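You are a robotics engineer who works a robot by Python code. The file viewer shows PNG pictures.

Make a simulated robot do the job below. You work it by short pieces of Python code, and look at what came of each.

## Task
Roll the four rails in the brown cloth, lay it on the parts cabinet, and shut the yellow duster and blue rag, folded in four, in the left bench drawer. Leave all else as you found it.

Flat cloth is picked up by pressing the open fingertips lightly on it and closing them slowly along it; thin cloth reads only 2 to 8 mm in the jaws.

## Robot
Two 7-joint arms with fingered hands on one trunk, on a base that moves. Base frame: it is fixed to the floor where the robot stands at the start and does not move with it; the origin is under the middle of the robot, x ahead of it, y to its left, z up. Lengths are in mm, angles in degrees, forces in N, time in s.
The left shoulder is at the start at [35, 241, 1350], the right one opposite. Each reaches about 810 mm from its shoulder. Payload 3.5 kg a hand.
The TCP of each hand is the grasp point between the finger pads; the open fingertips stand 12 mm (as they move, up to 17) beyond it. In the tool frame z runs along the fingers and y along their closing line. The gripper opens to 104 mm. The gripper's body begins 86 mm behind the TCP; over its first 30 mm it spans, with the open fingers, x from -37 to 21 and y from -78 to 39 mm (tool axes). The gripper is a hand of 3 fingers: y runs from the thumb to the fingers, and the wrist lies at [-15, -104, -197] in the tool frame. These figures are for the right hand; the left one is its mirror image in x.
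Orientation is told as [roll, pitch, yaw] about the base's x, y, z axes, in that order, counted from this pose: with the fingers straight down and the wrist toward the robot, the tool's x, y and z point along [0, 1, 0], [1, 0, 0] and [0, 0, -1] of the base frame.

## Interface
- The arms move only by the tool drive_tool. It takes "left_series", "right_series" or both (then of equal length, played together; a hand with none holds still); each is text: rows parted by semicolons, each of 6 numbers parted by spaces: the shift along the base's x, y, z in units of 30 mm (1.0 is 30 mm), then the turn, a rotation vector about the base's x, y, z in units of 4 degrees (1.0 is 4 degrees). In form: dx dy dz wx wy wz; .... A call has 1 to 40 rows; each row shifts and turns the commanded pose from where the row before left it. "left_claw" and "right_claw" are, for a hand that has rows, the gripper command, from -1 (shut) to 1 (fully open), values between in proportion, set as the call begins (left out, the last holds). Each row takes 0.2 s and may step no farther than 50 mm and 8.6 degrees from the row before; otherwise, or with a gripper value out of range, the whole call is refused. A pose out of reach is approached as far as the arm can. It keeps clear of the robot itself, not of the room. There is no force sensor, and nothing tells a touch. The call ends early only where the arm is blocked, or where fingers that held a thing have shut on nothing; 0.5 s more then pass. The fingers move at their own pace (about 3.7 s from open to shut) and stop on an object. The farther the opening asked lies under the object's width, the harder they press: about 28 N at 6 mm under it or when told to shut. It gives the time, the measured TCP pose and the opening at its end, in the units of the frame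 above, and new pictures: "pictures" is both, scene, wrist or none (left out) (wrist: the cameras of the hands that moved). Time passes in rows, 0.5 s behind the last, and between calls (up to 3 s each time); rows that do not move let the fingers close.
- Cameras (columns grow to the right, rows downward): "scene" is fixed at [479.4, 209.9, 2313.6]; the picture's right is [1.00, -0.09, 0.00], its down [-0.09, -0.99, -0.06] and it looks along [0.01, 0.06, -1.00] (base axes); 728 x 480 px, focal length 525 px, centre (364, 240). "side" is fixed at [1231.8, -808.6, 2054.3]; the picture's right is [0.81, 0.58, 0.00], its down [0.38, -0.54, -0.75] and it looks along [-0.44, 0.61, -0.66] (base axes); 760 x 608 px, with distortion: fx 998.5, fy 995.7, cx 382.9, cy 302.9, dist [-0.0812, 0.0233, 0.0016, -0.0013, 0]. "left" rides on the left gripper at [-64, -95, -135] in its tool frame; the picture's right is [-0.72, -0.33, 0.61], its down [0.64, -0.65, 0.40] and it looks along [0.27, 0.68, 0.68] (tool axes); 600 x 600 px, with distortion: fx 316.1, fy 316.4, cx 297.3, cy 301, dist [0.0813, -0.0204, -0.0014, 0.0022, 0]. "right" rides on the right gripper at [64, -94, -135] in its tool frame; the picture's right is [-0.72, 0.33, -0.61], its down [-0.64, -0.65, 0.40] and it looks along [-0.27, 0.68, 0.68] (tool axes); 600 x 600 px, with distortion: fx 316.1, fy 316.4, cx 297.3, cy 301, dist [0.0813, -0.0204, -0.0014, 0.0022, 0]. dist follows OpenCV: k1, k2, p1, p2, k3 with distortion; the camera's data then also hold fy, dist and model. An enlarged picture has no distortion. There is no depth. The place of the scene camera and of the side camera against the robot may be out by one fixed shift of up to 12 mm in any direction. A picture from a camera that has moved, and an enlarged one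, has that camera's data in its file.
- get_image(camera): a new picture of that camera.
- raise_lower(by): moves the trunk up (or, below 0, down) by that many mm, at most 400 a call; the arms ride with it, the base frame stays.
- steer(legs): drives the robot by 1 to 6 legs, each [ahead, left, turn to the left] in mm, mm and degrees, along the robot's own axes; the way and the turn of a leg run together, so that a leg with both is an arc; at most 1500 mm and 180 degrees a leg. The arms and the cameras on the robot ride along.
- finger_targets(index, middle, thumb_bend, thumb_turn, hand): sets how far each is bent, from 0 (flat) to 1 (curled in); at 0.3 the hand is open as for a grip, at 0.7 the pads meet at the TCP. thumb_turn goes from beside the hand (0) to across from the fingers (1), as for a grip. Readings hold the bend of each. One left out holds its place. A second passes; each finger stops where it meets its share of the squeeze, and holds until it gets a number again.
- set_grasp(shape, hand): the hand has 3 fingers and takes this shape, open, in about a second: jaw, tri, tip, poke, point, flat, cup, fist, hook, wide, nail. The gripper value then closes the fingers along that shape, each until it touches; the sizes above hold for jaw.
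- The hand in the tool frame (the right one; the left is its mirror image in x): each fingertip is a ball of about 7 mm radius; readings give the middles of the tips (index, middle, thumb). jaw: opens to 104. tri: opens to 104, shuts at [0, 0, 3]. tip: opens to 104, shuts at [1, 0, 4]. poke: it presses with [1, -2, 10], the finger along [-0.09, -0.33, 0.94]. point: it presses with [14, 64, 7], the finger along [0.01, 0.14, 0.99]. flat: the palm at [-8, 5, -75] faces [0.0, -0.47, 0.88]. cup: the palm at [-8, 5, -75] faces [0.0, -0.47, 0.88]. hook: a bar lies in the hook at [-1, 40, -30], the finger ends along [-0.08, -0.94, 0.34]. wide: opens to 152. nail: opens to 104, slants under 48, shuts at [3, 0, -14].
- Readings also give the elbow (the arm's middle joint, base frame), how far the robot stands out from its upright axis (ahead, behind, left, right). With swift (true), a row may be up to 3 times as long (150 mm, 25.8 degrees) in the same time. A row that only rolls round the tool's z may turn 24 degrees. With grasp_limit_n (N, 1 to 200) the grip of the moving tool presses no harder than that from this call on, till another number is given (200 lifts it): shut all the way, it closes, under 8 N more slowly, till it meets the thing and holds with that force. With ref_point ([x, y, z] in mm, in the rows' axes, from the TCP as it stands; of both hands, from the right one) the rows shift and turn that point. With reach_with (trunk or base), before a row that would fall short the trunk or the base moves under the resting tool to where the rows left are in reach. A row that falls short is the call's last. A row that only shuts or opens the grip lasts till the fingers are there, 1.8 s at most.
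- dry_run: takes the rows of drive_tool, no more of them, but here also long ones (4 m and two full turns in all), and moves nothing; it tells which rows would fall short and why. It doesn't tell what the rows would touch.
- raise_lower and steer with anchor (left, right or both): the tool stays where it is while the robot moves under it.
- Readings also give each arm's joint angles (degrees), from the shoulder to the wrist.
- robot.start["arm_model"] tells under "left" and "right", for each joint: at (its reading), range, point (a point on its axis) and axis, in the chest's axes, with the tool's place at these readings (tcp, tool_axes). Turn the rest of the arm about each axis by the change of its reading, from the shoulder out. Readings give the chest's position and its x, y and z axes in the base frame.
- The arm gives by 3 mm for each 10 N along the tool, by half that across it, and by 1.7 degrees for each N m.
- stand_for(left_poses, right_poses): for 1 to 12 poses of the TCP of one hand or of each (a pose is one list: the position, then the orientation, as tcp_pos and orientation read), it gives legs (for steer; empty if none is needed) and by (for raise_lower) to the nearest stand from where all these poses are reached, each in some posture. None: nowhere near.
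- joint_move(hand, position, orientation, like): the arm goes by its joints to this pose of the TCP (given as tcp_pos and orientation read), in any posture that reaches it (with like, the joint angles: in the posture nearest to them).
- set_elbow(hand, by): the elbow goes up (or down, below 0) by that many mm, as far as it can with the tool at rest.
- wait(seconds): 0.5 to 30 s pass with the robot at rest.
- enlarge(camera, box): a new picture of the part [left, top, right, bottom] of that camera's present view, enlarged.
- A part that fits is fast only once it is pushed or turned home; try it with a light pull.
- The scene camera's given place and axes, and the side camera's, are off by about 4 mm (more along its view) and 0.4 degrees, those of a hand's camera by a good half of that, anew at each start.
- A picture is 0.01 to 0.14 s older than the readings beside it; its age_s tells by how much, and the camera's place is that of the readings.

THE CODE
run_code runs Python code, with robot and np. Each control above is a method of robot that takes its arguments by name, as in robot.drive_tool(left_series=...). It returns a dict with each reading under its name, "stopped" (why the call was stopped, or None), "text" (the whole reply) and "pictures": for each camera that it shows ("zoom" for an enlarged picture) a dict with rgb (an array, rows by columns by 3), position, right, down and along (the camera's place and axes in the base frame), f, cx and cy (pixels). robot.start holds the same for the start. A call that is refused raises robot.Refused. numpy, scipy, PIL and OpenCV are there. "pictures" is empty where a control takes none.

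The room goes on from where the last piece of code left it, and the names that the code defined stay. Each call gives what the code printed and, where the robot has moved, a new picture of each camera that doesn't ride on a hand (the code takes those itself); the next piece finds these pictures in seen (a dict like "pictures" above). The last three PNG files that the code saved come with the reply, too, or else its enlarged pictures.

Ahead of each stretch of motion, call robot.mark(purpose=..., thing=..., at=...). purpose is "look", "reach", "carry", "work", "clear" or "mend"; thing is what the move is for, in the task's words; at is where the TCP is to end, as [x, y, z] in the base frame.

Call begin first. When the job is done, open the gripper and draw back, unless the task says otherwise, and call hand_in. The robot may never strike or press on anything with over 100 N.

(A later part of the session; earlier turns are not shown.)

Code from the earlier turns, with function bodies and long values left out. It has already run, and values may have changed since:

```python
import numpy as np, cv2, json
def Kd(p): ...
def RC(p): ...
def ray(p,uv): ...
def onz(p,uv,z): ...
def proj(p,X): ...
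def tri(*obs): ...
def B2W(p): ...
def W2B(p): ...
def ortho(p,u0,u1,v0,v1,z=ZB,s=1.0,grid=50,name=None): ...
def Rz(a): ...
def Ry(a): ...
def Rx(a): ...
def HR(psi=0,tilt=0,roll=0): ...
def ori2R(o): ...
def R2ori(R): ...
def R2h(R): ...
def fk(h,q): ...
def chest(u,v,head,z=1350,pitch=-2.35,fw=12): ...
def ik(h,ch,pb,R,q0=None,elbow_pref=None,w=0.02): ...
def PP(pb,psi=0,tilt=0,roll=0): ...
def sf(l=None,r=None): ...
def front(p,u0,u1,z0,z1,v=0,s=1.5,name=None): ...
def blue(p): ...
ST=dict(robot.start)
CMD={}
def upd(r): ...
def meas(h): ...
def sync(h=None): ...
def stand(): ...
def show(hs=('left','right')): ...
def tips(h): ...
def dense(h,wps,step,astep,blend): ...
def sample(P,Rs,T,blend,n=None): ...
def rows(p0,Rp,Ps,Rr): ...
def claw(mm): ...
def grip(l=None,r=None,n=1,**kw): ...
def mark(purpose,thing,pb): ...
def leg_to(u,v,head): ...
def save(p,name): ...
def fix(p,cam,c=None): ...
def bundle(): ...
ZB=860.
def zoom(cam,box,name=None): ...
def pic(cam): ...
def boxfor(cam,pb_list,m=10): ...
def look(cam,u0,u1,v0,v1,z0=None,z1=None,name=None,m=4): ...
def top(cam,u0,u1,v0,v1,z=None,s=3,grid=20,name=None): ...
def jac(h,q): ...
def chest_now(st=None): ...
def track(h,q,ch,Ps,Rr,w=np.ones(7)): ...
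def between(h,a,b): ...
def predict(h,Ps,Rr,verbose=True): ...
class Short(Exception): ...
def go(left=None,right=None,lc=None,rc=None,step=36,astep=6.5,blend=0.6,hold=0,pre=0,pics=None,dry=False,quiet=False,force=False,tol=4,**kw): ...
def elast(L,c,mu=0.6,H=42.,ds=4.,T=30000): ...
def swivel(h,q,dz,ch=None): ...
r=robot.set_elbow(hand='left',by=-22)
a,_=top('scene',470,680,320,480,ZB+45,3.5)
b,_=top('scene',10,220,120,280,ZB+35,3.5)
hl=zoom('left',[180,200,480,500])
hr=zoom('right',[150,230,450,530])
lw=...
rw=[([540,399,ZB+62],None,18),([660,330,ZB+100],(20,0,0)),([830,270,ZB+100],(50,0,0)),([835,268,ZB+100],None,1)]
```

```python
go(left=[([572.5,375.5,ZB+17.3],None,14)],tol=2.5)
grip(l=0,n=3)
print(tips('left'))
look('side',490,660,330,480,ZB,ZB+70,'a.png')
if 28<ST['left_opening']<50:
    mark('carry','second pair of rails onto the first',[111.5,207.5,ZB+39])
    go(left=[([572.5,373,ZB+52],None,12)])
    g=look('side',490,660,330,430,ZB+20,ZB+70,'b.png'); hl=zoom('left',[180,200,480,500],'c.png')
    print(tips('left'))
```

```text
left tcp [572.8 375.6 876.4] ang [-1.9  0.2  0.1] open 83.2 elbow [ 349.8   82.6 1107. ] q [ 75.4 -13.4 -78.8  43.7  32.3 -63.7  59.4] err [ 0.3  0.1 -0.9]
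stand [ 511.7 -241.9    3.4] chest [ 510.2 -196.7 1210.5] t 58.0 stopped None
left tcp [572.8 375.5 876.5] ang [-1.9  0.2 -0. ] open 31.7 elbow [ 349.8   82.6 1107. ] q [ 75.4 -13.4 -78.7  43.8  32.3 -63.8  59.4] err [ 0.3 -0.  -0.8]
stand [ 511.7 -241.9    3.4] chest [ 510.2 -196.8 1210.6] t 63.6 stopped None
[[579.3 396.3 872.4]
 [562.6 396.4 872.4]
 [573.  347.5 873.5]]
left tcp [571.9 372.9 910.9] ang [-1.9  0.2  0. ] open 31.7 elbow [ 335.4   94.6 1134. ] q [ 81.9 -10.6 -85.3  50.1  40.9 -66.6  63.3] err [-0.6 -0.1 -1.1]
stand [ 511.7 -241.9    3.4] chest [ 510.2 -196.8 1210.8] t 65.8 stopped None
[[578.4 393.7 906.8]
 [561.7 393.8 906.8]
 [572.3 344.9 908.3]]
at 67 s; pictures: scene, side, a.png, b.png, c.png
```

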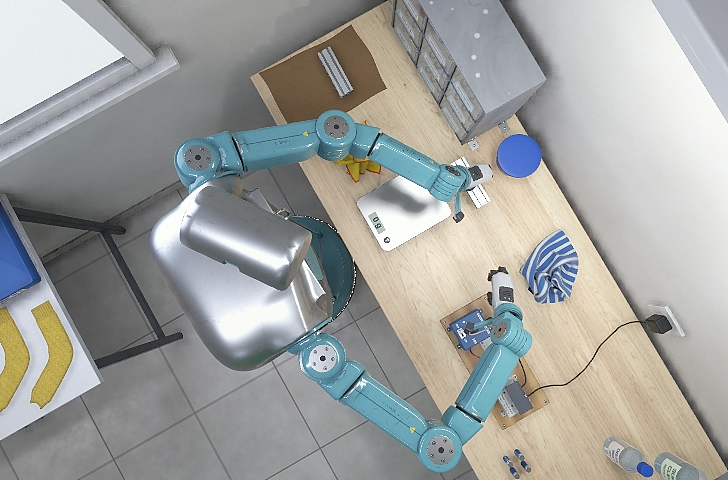

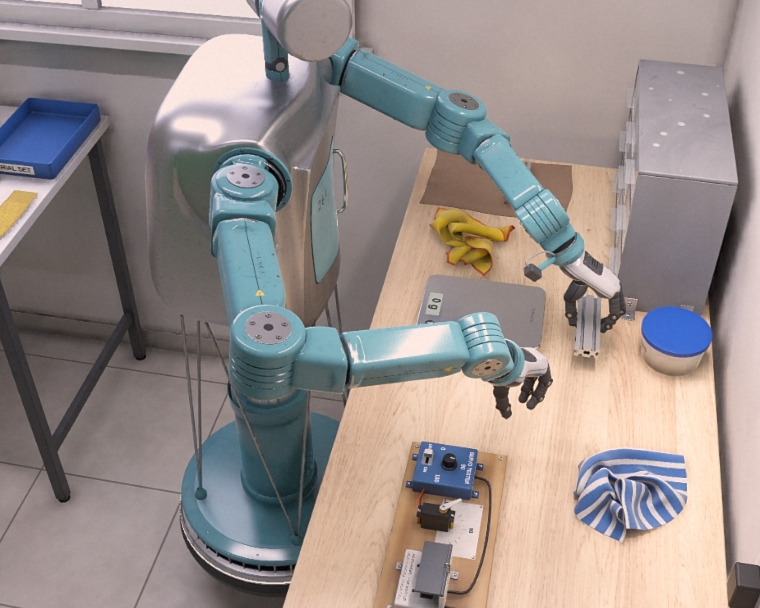

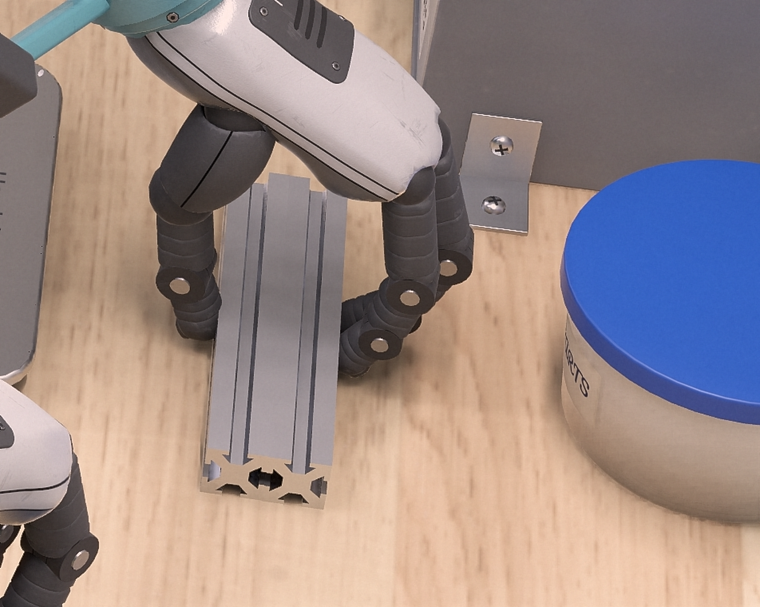

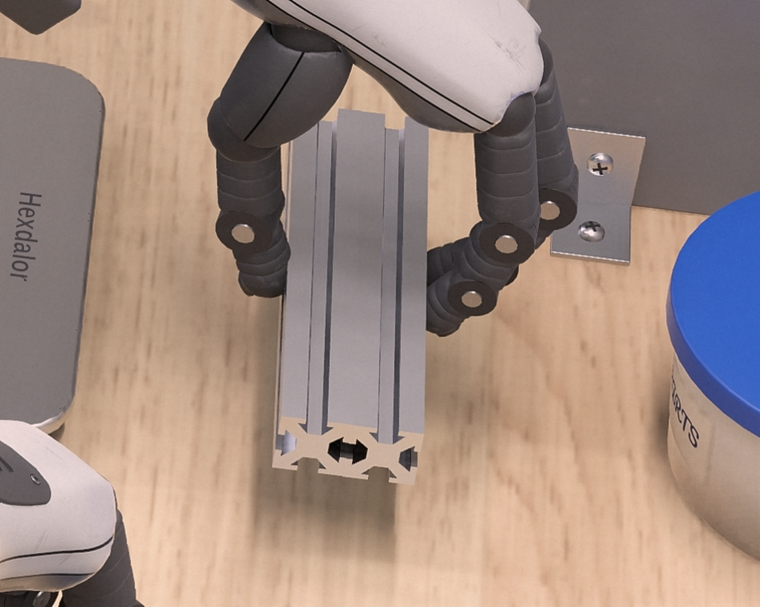

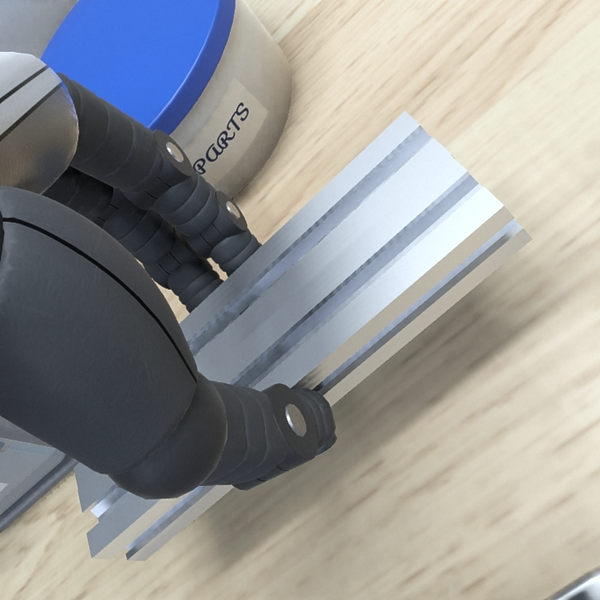

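```python
cs=[]
for o in [[(g,(280,417)),(hl,(505,206))],[(g,(424,434)),(hl,(405,112))]]:
    X,e=tri(*o); cs.append(W2B(X)); print(W2B(X),e)
print(W2B(onz(g,(338,110),cs[0][2])),W2B(onz(g,(385,114),cs[0][2])))
lw1=[([530,315,ZB+72],(-2,0,0)),([330,250,ZB+85],(-2,0,0))]
lw2=[([112,209,ZB+75],(-2,0,0)),([112,209,ZB+45],None,14)]
Ps,Rr=sample(*dense('left',lw1+lw2,36,6.5,.6),.6)
for dz in (0,-30,-60,-90):
    q,e=swivel('left',ST['left_joint angles'],dz); o=track('left',q,chest_now(),Ps,Rr)
    print(dz,e,q,'->',o[-1][1][3],o[-1][0])
def chestB(u,v,head,z=1211,pitch=7.1,fw=45): return chest(u,v,head,z,pitch,fw)
ch=chestB(445,-220,20)
def seq(h,q,ch,poses,n=12):
    P0=None
    p,R,_,_=jac(h,q); P=[W2B(ch[0]+ch[1]@p)]; Rs=[ch[1]@R]
    for nm,pb,a in poses:
        Ps,Rr=sample(np.array([P[-1],pb]),[Rs[-1],HR(*a)],np.array([0,float(n)]),0); o=track(h,q,ch,Ps,Rr); q=o[-1][0]
        print(h,nm,'q',q,'elbow',o[-1][1][3],'min u %.0f'%min(x[1][3][0] for x in o),'wrist',o[-1][1][5],'err %.1f'%max(x[2] for x in o)); P.append(np.array(pb,float)); Rs.append(HR(*a))
    return q
ql=np.array([30,25,-10,105,25,-85,10.])
seq('left',ql,ch,[('far',[28,305,873],(85,0,0)),('over',[28,195,920],(85,0,0)),('near',[24,30,873],(85,0,0)),('over2',[28,290,925],(85,0,0)),('bundle',[112,207,876],(0,0,0))])
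seq('right',ST['right_joint angles'],ch,[('far',[197,302,873],(85,0,0)),('over',[197,195,920],(85,0,0)),('near',[192,28,873],(85,0,0)),('over2',[197,290,925],(85,0,0)),('bundle',[112,207,876],(0,0,0))])
```

```text
[642.4 351.2 915.3] [0.0, 0.0]
[641.4 391.3 915.1] [0.2, 0.2]
[504.5 361.1 915.3] [503.5 375.1 915.3]
0 [ 335.5   94.8 1134.4] [ 81.9 -10.6 -85.3  50.1  40.9 -66.6  63.3] -> [ -27.4 -135.2 1179.6] [ 74.3  80.3 -85.9 115.   52.8 -45.1  44.1]
-30 [ 343.5   83.2 1104.3] [ 73.9 -12.4 -68.8  50.1  25.9 -71.4  55.5] -> [ -25.  -143.3 1153. ] [ 45.3  78.2 -53.3 115.   52.8 -50.   39.1]
-60 [ 367.5   61.7 1074.1] [ 64.5 -18.1 -47.   50.1   5.5 -74.5  43.9] -> [  38.2 -155.1 1015.4] [ 13.3  49.2  -0.4 115.   44.9 -75.8  14.3]
-90 [ 386.9   47.5 1064.1] [ 60.1 -22.9 -34.4  50.1  -6.6 -74.4  36.9] -> [ 115.  -131.4  954.3] [ 16.2  28.6  12.8 115.   34.3 -90.   -2.8]
left far q [ 57.   -5.8 -16.7  53.3 -27.5 -95.5  76.2] elbow [ 148.6    3.6 1036.9] min u 45 wrist [ 130.6  280.9 1070.3] err 0.2
left over q [  38.5   -3.2  -11.6   97.1  -36.1 -114.1   57.5] elbow [156.3 -63.6 966.6] min u 133 wrist [ 130.6  170.9 1117.3] err 0.3
left near q [   7.4    2.    -5.3  131.4  -35.8 -113.    50.7] elbow [ 178.9 -215.5  907.2] min u 156 wrist [ 126.6    5.9 1070.3] err 0.0
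left over2 q [  55.3   -9.9   -7.7   65.7  -37.7 -102.2   65. ] elbow [ 166.7    3.3 1032.3] min u 167 wrist [ 130.6  265.8 1122.3] err 0.0
left bundle q [ 25.9   9.  -11.8 109.4  16.6 -88.4  -2.2] elbow [ 115.7 -140.1  934.8] min u 116 wrist [  96.9  102.4 1073.2] err 0.2
right far q [ 82.    6.4 -91.9  57.7  89.9 -43.2 -18. ] elbow [ 553.6  199.5 1128.6] min u 554 wrist [ 302.3  308.  1070.3] err 0.0
right over q [ 89.4  11.7 -97.4  89.3  70.9 -45.4  19.3] elbow [ 578.   214.5 1164.6] min u 558 wrist [ 302.5  200.9 1117.3] err 0.2
right near q [  79.6    1.  -102.2  106.5   40.4  -58.4   53.4] elbow [ 529.7  184.4 1111.7] min u 530 wrist [ 297.3   33.9 1070.3] err 0.0
right over2 q [ 89.    9.3 -94.   66.7  90.5 -45.3  -9.6] elbow [ 565.8  211.1 1163.8] min u 539 wrist [ 302.3  295.9 1122.3] err 0.0
right bundle q [ 72.8 -22.1 -84.5  46.8  27.  -92.7  97.4] elbow [ 433.2  106.5 1100.3] min u 430 wrist [ 157.4  137.2 1064. ] err 66.0
at 67 s; pictures: none, as the robot has not moved
```

```python
go(left=lw1)
Ps,Rr=sample(*dense('left',lw2,36,6.5,.6),.6)
best=None
for dz in range(0,-220,-10):
    q,e=swivel('left',ST['left_joint angles'],dz); o=track('left',q,chest_now(),Ps,Rr)
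    if o[-1][1][3][0]>52: best=dz; print(dz,e,q,'->',o[-1][1][3],o[-1][0]); break
if best:
    r=robot.set_elbow(hand='left',by=best); upd(r); show(['left'])
rw=[([490,285,ZB+85],(68,0,0))]
go(left=lw2,right=rw,dry=True)
```

```text
left tcp [329.2 249.6 943.2] ang [-2.   0.1  0.1] open 31.7 elbow [  61.    18.6 1141. ] q [ 79.1  45.4 -82.4 118.5  41.8 -77.3  70.2] err [-0.8 -0.4 -1.8]
stand [ 511.7 -241.9    3.4] chest [ 510.3 -196.8 1211.4] t 71.1 stopped None
-170 [173.6 -29.9 971. ] [  37.1   19.   -27.3  118.5   16.4 -101.1   29.6] -> [  65.5 -149.   988.6] [ 13.7  41.2   5.  115.   41.3 -81.5   8. ]
left tcp [329.7 249.4 943.5] ang [-1.9 -0.1  0. ] open 31.4 elbow [169.4 -28.1 974. ] q [  37.8   19.9  -28.3  118.4   17.5 -101.    30.9] err [-0.3 -0.6 -1.5]
stand [ 511.7 -241.9    3.4] chest [ 510.4 -197.  1211.3] t 73.6 stopped None
12 rows: ['every row is in reach']
left pred elbow end [  59.3 -150.7  994.2] leftmost [  54.8 -142.1 1000.6] lowest z 974 q end [ 13.6  42.9   3.8 114.9  42.1 -80.2   9.3] err 0.2
right pred elbow end [ 836.   125.1 1172.1] leftmost [ 836.   125.1 1172.1] lowest z 1172 q end [ 89.9  25.5 -92.3  88.6  84.5 -47.5  -1.4] err 0.3
at 74 s; pictures: scene, side
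```

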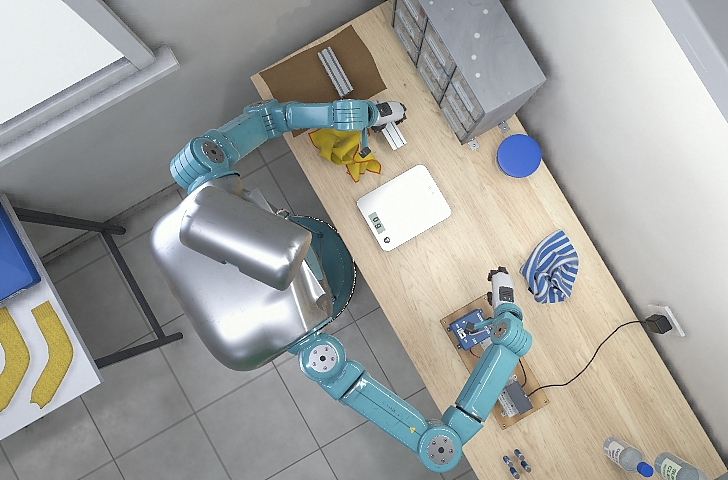

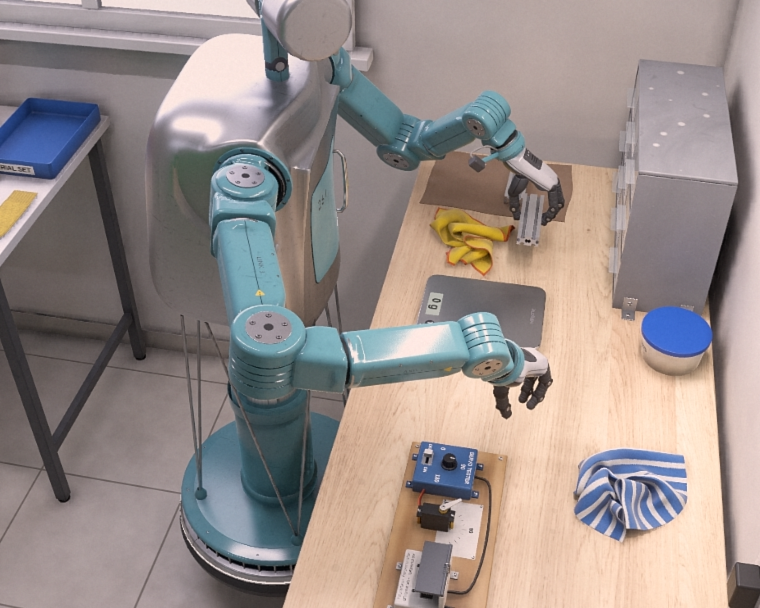

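```python
lw2=[([125,212,ZB+72],(-4.8,0,0)),([111.8,210.8,ZB+62],None,14),([111.8,210.8,ZB+46],None,10)]
go(left=lw2,right=rw)
a,_=top('scene',20,220,160,260,ZB+49,5,name='a.png')
g=look('side',40,200,170,250,ZB,ZB+60,'b.png'); hl=zoom('left',[180,200,480,500],'c.png')
```

```text
left tcp [111.8 210.7 904.8] ang [-4.8  0.2 -0.1] open 31.4 elbow [  57.5 -149.9  995. ] q [ 13.7  43.3   4.2 113.9  44.5 -79.4   6.1] err [-0.  -0.1 -1.2]
right tcp [490.  284.8 943.6] ang [68.  -0.1 -0.1] open 22.7 elbow [ 835.5  126.1 1174. ] q [ 90.5  25.4 -93.2  88.7  84.8 -46.9  -1.2] err [-0.  -0.2 -1.4]
stand [ 511.7 -241.9    3.4] chest [ 510.2 -196.6 1211. ] t 79.0 stopped None
at 80 s; pictures: scene, side, a.png, b.png, c.png
```

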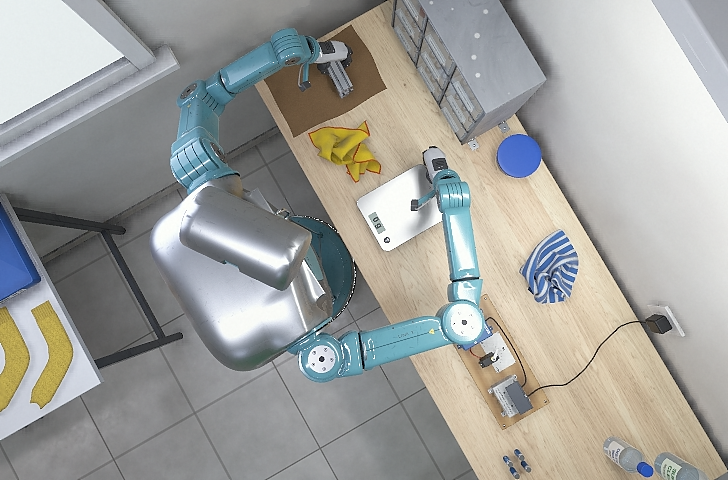

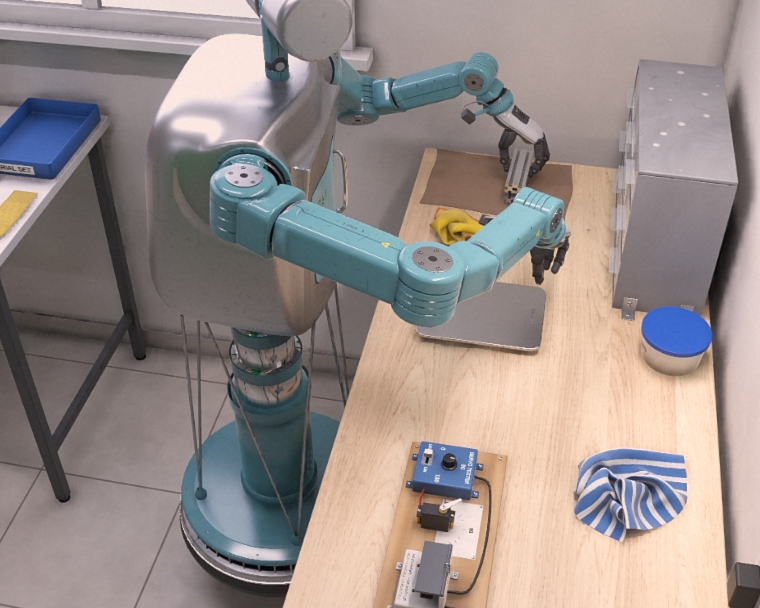

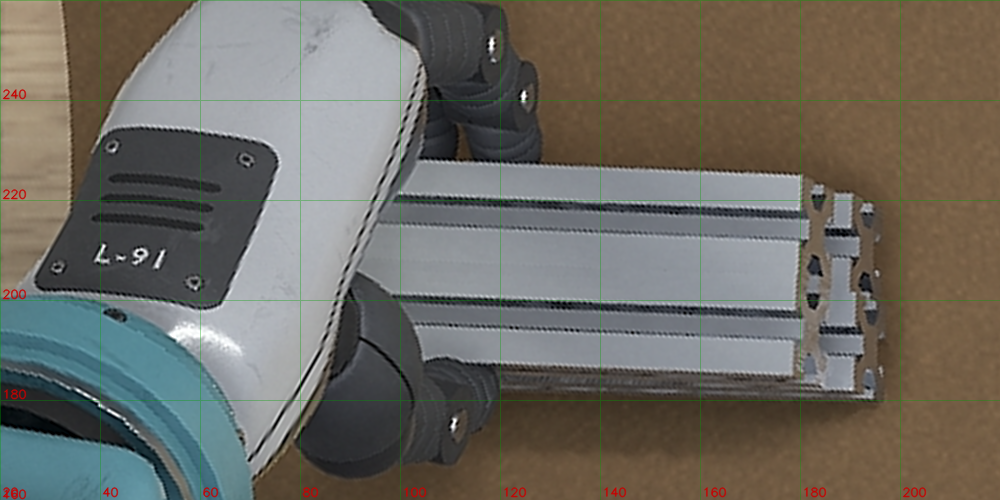

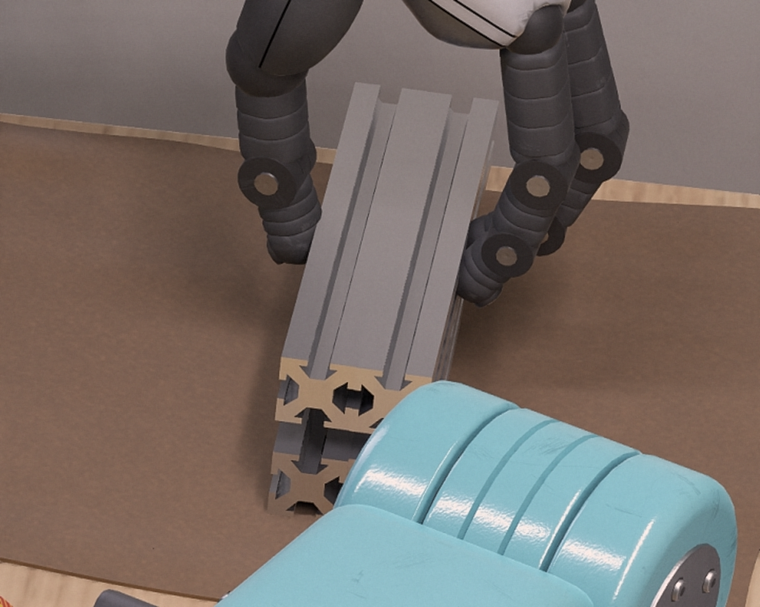

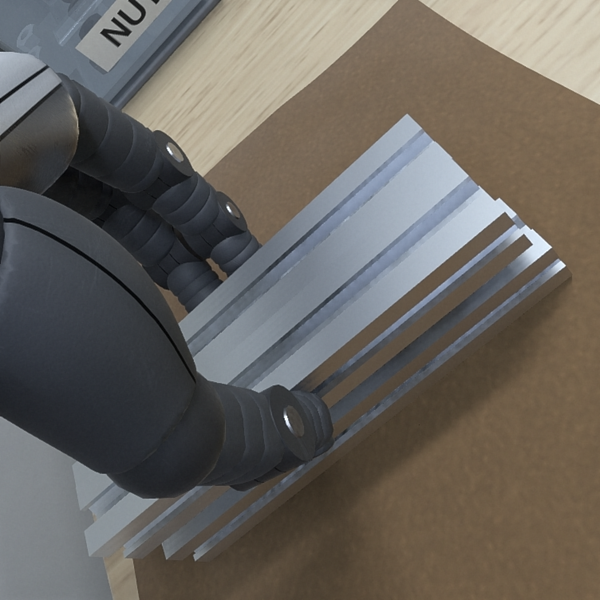

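```python
go(left=[([112.8,211.1,ZB+37.8],(-4.6,0,0),5)],tol=2.5)
mark('clear','rails',[112.8,211,ZB+80])
grip(l=54)
print(tips('left'))
g=look('side',40,200,170,250,ZB,ZB+60,'b.png'); hl=zoom('left',[180,200,480,500],'c.png')
print(leg_to(445,-220,20))
```

```text
left tcp [112.3 210.7 897.3] ang [-4.8  0.3  0. ] open 31.7 elbow [  59.9 -152.   993. ] q [ 13.1  42.8   3.9 113.3  43.8 -78.1   5.7] err [-0.5 -0.4 -0.5]
stand [ 511.7 -241.9    3.4] chest [ 510.3 -197.  1211.1] t 83.7 stopped None
left tcp [112.4 210.5 896.8] ang [-4.8  0.2 -0.1] open 53.4 elbow [  59.9 -152.   993. ] q [ 13.   42.8   3.9 113.3  43.8 -78.1   5.7] err [-0.4 -0.6 -1. ]
stand [ 511.7 -241.9    3.4] chest [ 510.2 -196.9 1211. ] t 85.2 stopped None
[[121.6 243.1 893. ]
 [104.3 244.9 893.1]
 [110.3 175.7 893.5]]
([35.074487546795, 61.096251138294946, 16.65], [25.76800495191788, 65.30049061216852, 16.65])
at 85 s; pictures: scene, side, b.png, c.png
```

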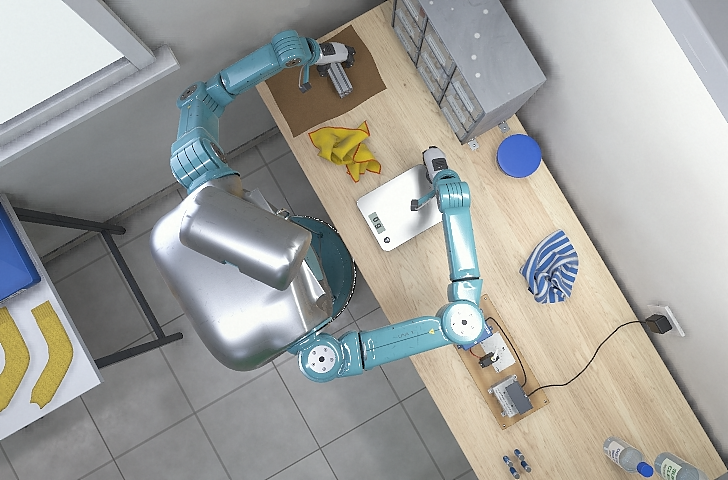

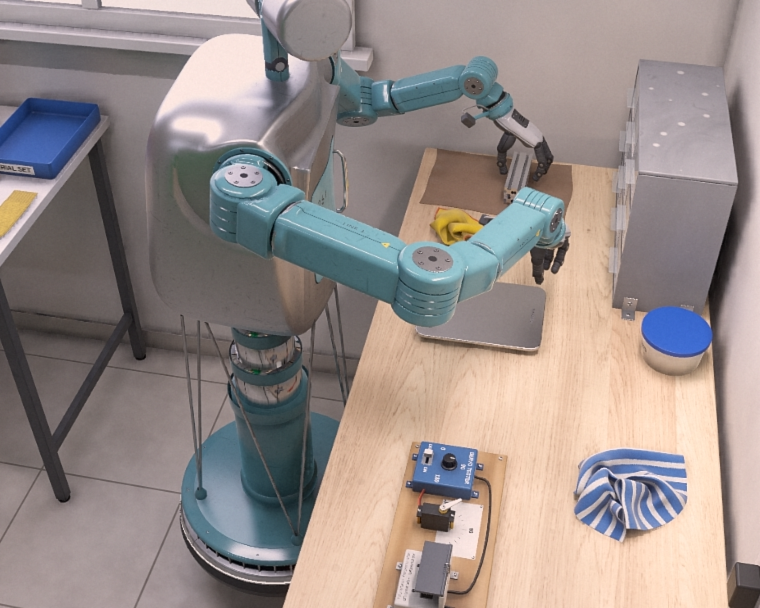

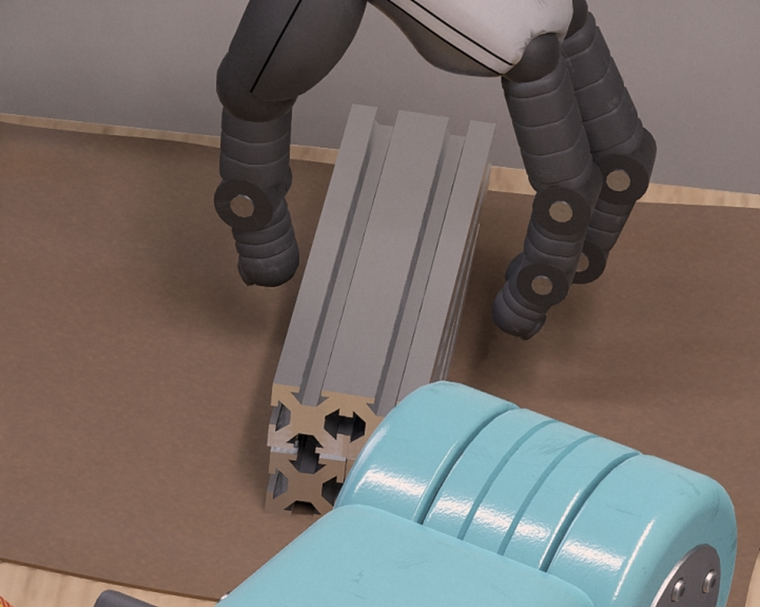

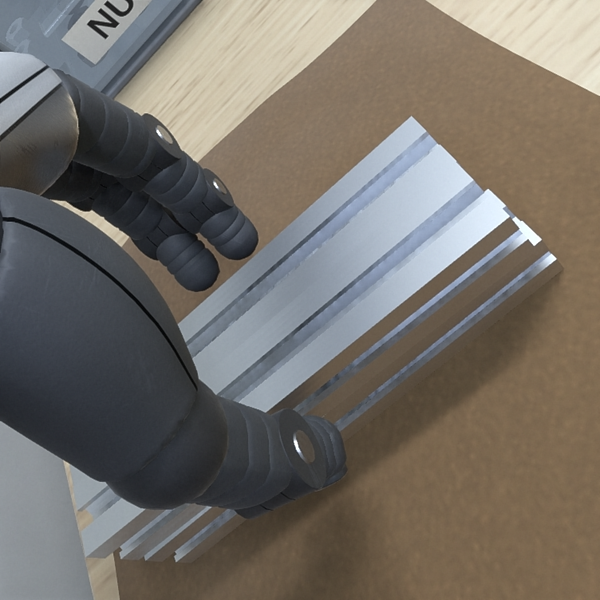

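```python
mark('reach','far corners of the brown cloth',[28,305,ZB+13])
lw=[([112.8,211,ZB+72],None,14),([70,250,ZB+80],(45,0,0)),([32,285,ZB+70],(85,0,0))]
go(left=lw,dry=True)
Ps,Rr=sample(*dense('left',lw,36,6.5,.6),.6); o=track('left',ST['left_joint angles'],chest_now(),Ps,Rr); q=o[-1][0]
u0,v0,h0=stand()
for f in np.linspace(0,1,6):
    ch=chestB(u0+f*(445-u0),v0+f*(-220-v0),h0+f*(20-h0)); x=track('left',q,ch,[Ps[-1]]*3,[Rr[-1]]*3)[-1]; q=x[0]; print(q,x[1][3],x[2])
```

```text
19 rows: ['every row is in reach']
left pred elbow end [ 135.3    2.9 1018.5] leftmost [  53.8 -142.  1001.1] lowest z 993 q end [  48.    24.8  -10.6   81.   -10.8 -110.9   70.8] err 0.2
[  47.9   24.8  -10.6   81.1  -10.8 -111.1   70.8] [ 134.5    3.1 1018.2] 0.0005383496271802302
[  50.5   20.2  -14.4   79.3  -12.3 -111.3   71.8] [ 129.7    2.3 1020.2] 0.15579111124976464
[  52.7   15.6  -17.9   77.1  -13.6 -111.3   72.8] [ 125.5    1.2 1023.3] 0.13677792890746265
[  54.7   10.9  -21.1   74.5  -14.7 -111.    73.8] [ 121.9   -0.3 1027.3] 0.12157770493436444
[  56.5    6.2  -24.    71.6  -15.7 -110.5   74.9] [ 118.8   -2.  1032.4] 0.10923074350152705
[  58.1    1.4  -26.6   68.3  -16.5 -109.8   76.1] [ 116.2   -3.9 1038.4] 0.09936308369913402
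at 85 s; pictures: scene, side
```

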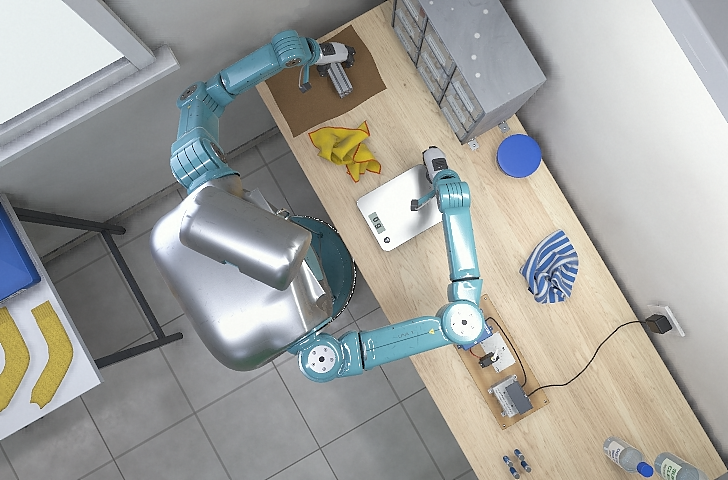

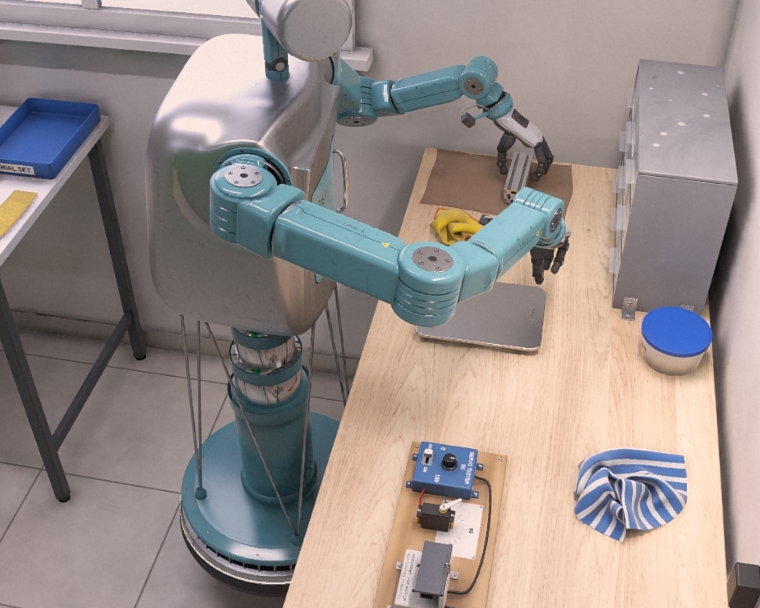

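```python
go(left=lw)
r=robot.steer(legs=[leg_to(445,-220,20)[0]],anchor='left'); upd(r); sync()
for h in CMD: CMD[h]=(CMD[h][0]+[0,0,0.8],CMD[h][1])
show(); print([l for l in r['text'].split('\n') if not any(k in l for k in ['left_','right_','chest'])])
pl=pic('left'); pr=pic('right'); save(np.hstack([pl['rgb'],pr['rgb']]),'a.png')
a=ortho(pl,-20,240,170,350,z=ZB+1.5,s=3,grid=20); b=ortho(pr,-20,240,170,350,z=ZB+1.5,s=3,grid=20); save(np.hstack([a,b]),'b.png')
```

```text
left tcp [ 32.5 284.7 929.1] ang [84.8 -0.3 -0.1] open 54.1 elbow [ 137.3    2.9 1017. ] q [  47.7   24.4   -9.8   81.1  -11.2 -110.7   70.2] err [ 0.5 -0.3 -0.9]
stand [ 511.7 -241.9    3.4] chest [ 510.3 -196.8 1211. ] t 89.3 stopped None
left tcp [ 32.2 285.2 929.8] ang [84.9  0.2 -0.1] open 54.1 elbow [ 120.1   -3.6 1038. ] q [  57.7    0.8  -25.6   68.2  -17.8 -109.3   75.5] err [ 0.   0.  -0.8]
right tcp [273.9 277.8 943.7] ang [84.7 -0.  -0.1] open 22.7 elbow [ 650.2  223.7 1174. ] q [ 90.4  25.4 -93.3  88.6  84.7 -46.8  -1.3] err [ 0.   0.  -0.8]
stand [ 445.6 -220.6   19.9] chest [ 430.6 -178.1 1211.4] t 92.4 stopped None
['time: 92.4', 'trunk travel left (down, up): [-305.0, 449.0]', 'robot x, y, heading: [191.9, 290.1, 44.1]', 'stands out: [660.0, 240.0, 300.0, 410.0]']
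at 92 s; pictures: scene, side, a.png, b.png
```

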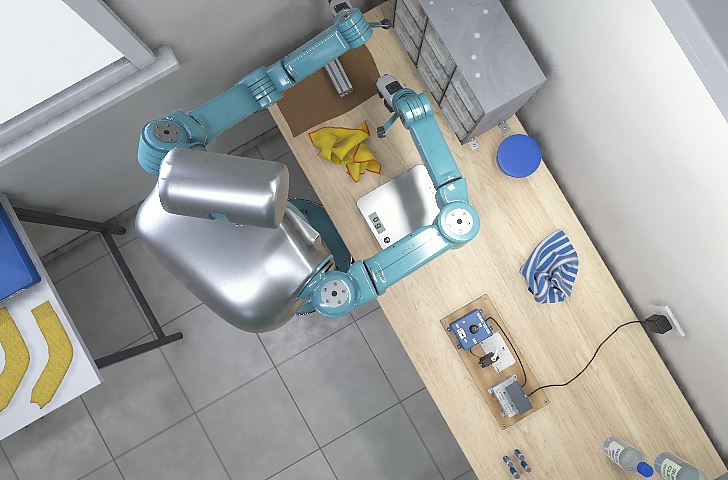

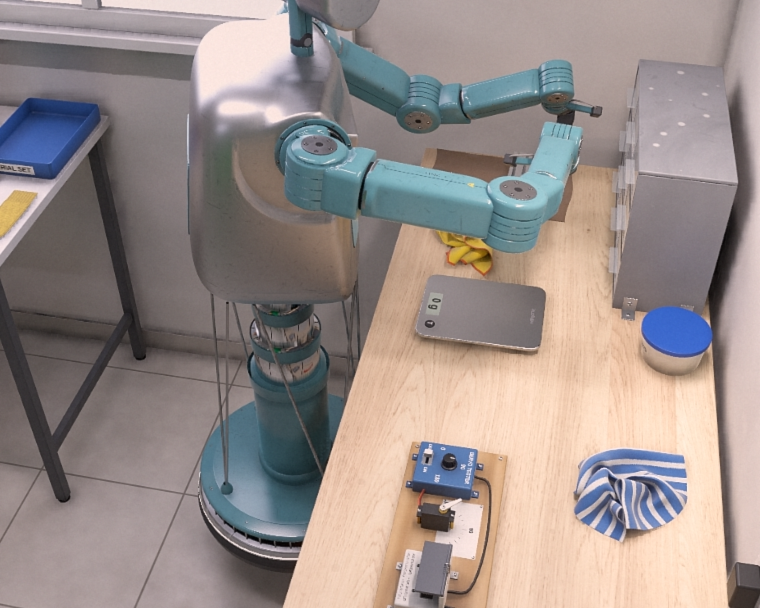

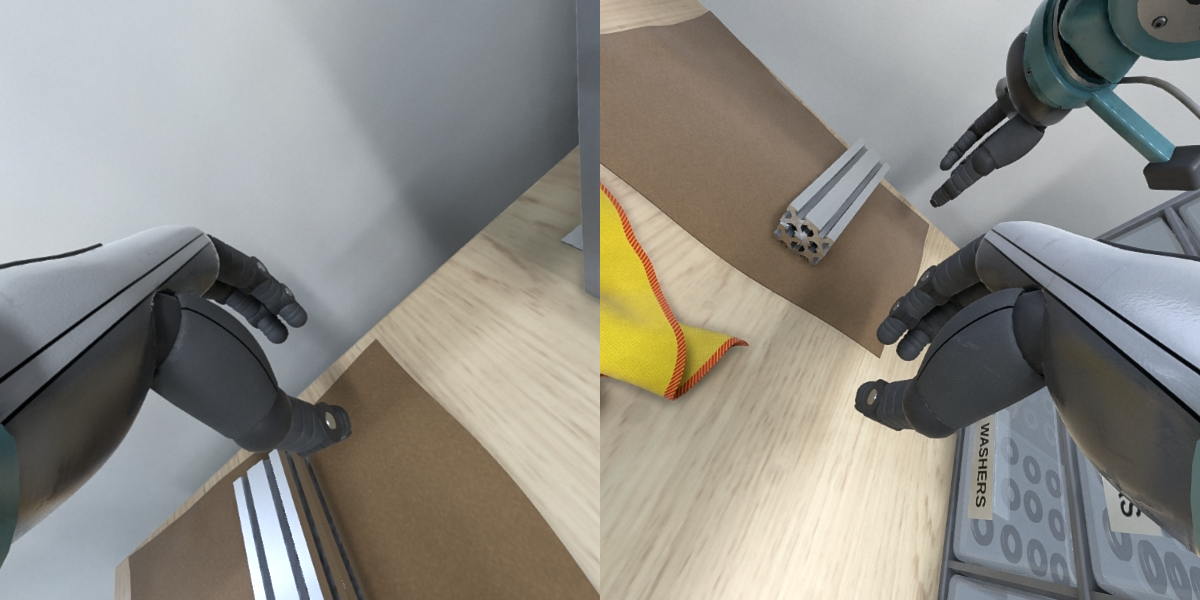

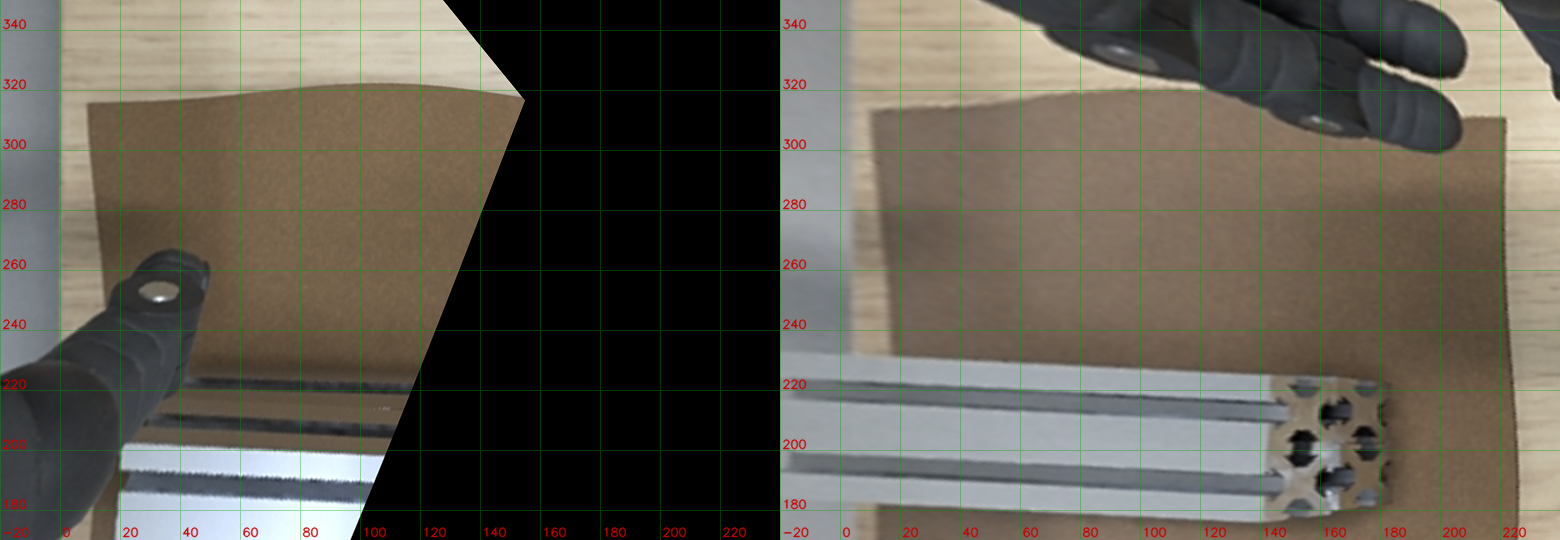

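```python
lw=[([36,306,ZB+45],(88,0,0)),([36,307,ZB+24],None,12),([36,307,ZB+12.3],None,5)]
rw=[([196,302,ZB+45],(88,0,0)),([195,302,ZB+24],None,12),([195,302,ZB+12.3],None,5)]
go(left=lw,right=rw,dry=True)
go(left=lw,right=rw,lc=claw(28),rc=claw(28),grasp_limit_n=200)
print(tips('left'),tips('right'),ST['left_fingertips'],ST['right_fingertips'])
def both(name='a.png',lb=(200,220,460,480),rb=(140,220,400,480)):
    global hl,hr
    hl=zoom('left',lb); hr=zoom('right',rb); save(np.hstack([hl['rgb'],hr['rgb']]),name)
both()
```

```text
9 rows: ['every row is in reach']
left pred elbow end [ 139.4    9.1 1049.1] leftmost [ 122.3   -1.7 1040. ] lowest z 1040 q end [ 60.1  -3.5 -25.6  49.5 -19.  -97.8  84. ] err 0.2
right pred elbow end [ 547.2  195.7 1126.9] leftmost [ 547.2  195.7 1126.9] lowest z 1127 q end [ 81.4   4.8 -90.7  54.1  93.3 -44.6 -24.9] err 0.2
left tcp [ 36.  307.4 873. ] ang [88.  -0.  -0.2] open 25.3 elbow [ 127.2    9.6 1053. ] q [ 61.5  -0.8 -32.5  49.8 -11.7 -98.7  87.3] err [0.  0.4 0.7]
right tcp [194.3 302.2 873.1] ang [87.8  0.2  0.1] open 25.3 elbow [ 547.5  195.3 1125. ] q [ 81.1   4.9 -89.9  54.2  92.6 -44.9 -24.6] err [-0.7  0.2  0.8]
stand [ 445.6 -220.6   19.9] chest [ 430.4 -178.1 1211.2] t 94.2 stopped None
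[[ 16.3 314.2 869.3]
 [ 14.  297.1 868. ]
 [ 57.9 306.4 869.8]] [[172.7 297.1 868.9]
 [174.2 313.9 869.7]
 [216.5 301.2 869. ]] [[-6.1, 20.0, 3.7], [11.1, 21.7, 5.0], [0.3, -21.9, 3.2]] [[5.9, 21.3, 4.3], [-10.9, 20.5, 3.5], [0.1, -22.3, 4.0]]
at 94 s; pictures: scene, side, a.png
```

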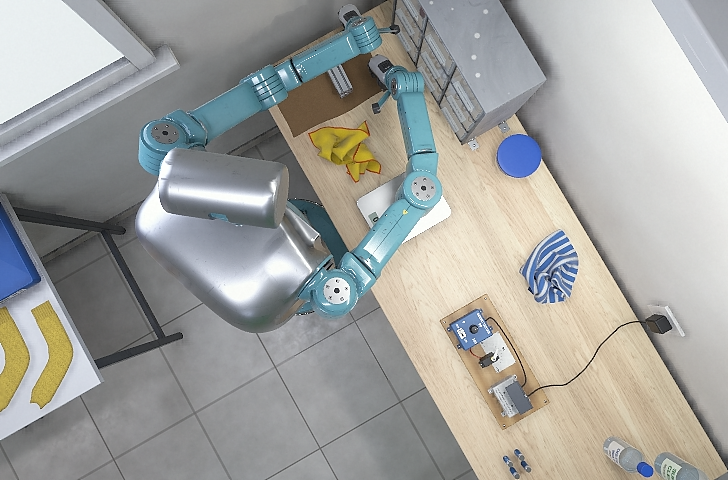

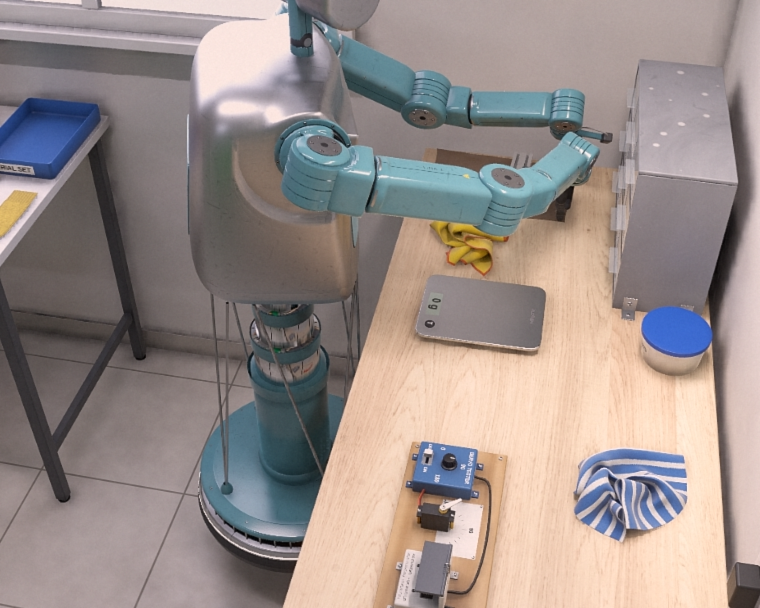

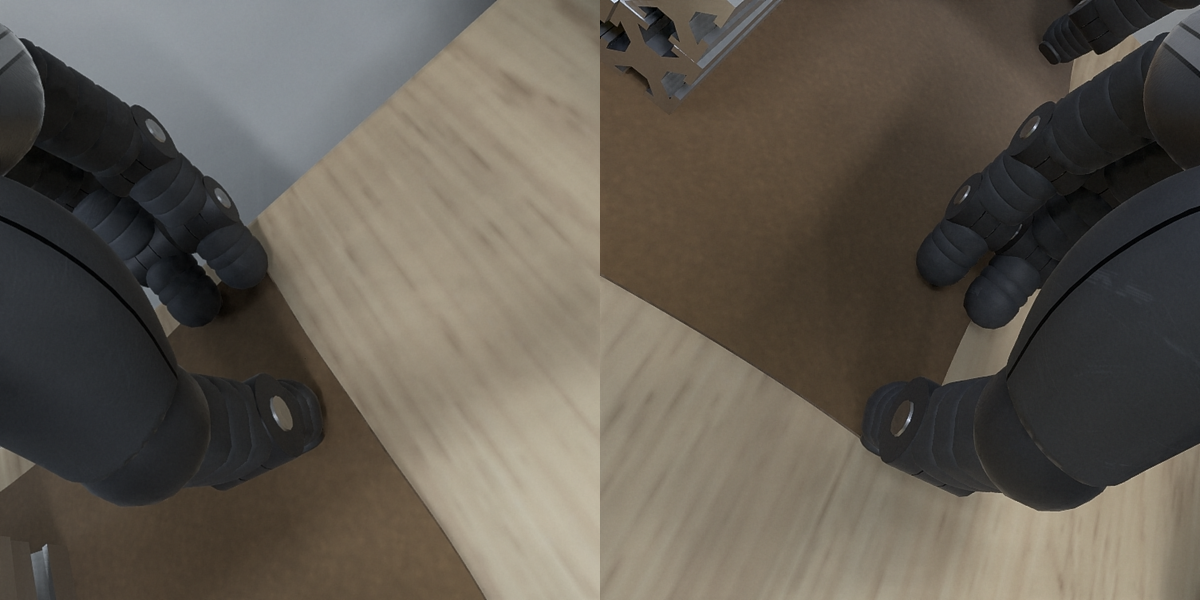

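```python
mark('work','brown cloth: pinch the far corners',[47,307,ZB+12.3])
go(left=[([47,307,ZB+12.3],None,2.3)],right=[([184,302,ZB+12.3],None,2.3)],lc=-1,rc=-1,blend=0,hold=3)
print(tips('left'),tips('right'),ST['left_fingertips'],ST['right_fingertips'])
both()
```

```text
left tcp [ 47.2 306.8 872.9] ang [88.  -0.  -0.2] open 0.0 elbow [ 132.6    9.4 1051. ] q [ 61.   -1.7 -32.7  50.6 -12.1 -99.7  87.9] err [ 0.2 -0.2  0.6]
right tcp [182.8 301.9 873.3] ang [87.8  0.3  0.1] open 0.0 elbow [ 533.   189.8 1125. ] q [ 80.9   2.  -89.1  50.2  93.1 -45.3 -26.4] err [-1.2 -0.1  1. ]
stand [ 445.6 -220.6   19.9] chest [ 430.7 -178.3 1211.1] t 96.3 stopped None
[[ 44.6 313.2 868.4]
 [ 47.9 292.8 869.9]
 [ 54.8 306.  868.9]] [[182.9 295.8 869.9]
 [181.3 312.3 868.5]
 [189.6 302.4 871. ]] [[-6.3, 2.8, 4.5], [14.0, -1.2, 3.0], [0.5, -7.7, 4.0]] [[6.1, -0.3, 3.4], [-10.3, 1.9, 4.8], [-0.7, -6.7, 2.3]]
at 96 s; pictures: scene, side, a.png
```

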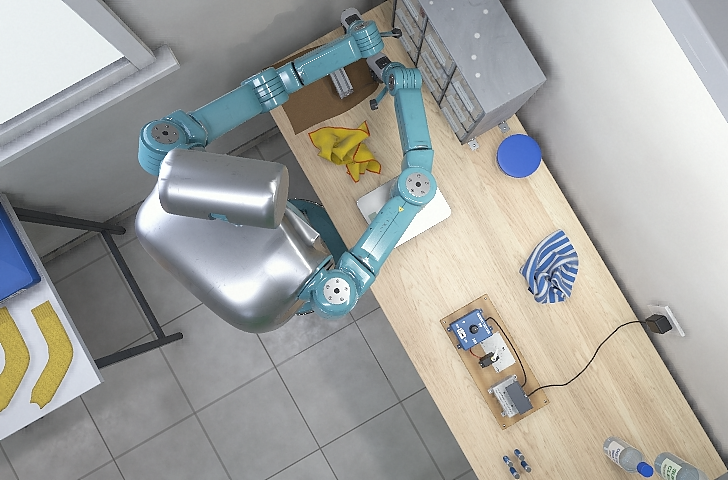

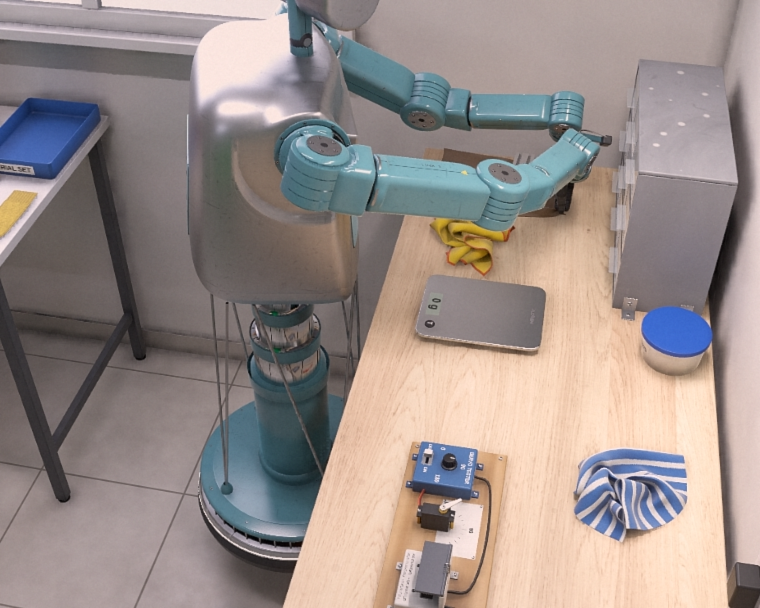

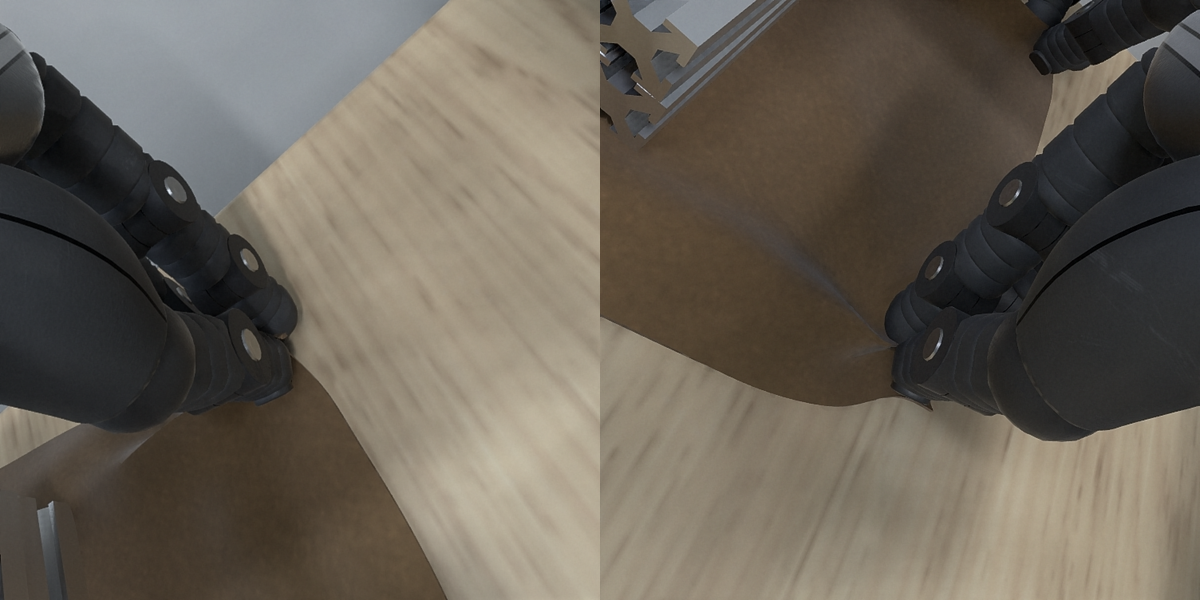

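```python
mark('work','brown cloth: turn the short end over the rails',[47,205,ZB+62])
go(left=[([47,305,ZB+22],None,6),([47,291,ZB+44],None,10)],right=[([184,300,ZB+22],None,6),([184,287,ZB+44],None,10)])
print(tips('left'),tips('right'))
both(lb=(150,220,510,580),rb=(30,130,400,500))
look('scene',0,240,170,330,ZB,ZB+60,'b.png')
```

```text
left tcp [ 47.  291.2 902.9] ang [88.1 -0.1 -0.2] open 0.0 elbow [ 120.4   -0.5 1042. ] q [  59.1    1.   -32.1   62.2  -12.2 -107.8   85. ] err [ 0.   0.2 -1.1]
right tcp [183.7 287.8 902.8] ang [87.8  0.1  0. ] open 0.0 elbow [ 547.8  200.7 1141. ] q [ 84.1   5.3 -89.9  59.6  90.  -46.7 -17.6] err [-0.3  0.8 -1.2]
stand [ 445.6 -220.6   19.9] chest [ 430.2 -177.9 1211.1] t 98.0 stopped None
[[ 44.5 297.6 898.4]
 [ 46.5 278.3 900.4]
 [ 53.6 288.6 898.8]] [[184.6 281.2 899.2]
 [182.2 298.2 898. ]
 [190.1 289.2 899.2]]
at 98 s; pictures: scene, side, a.png, b.png
```

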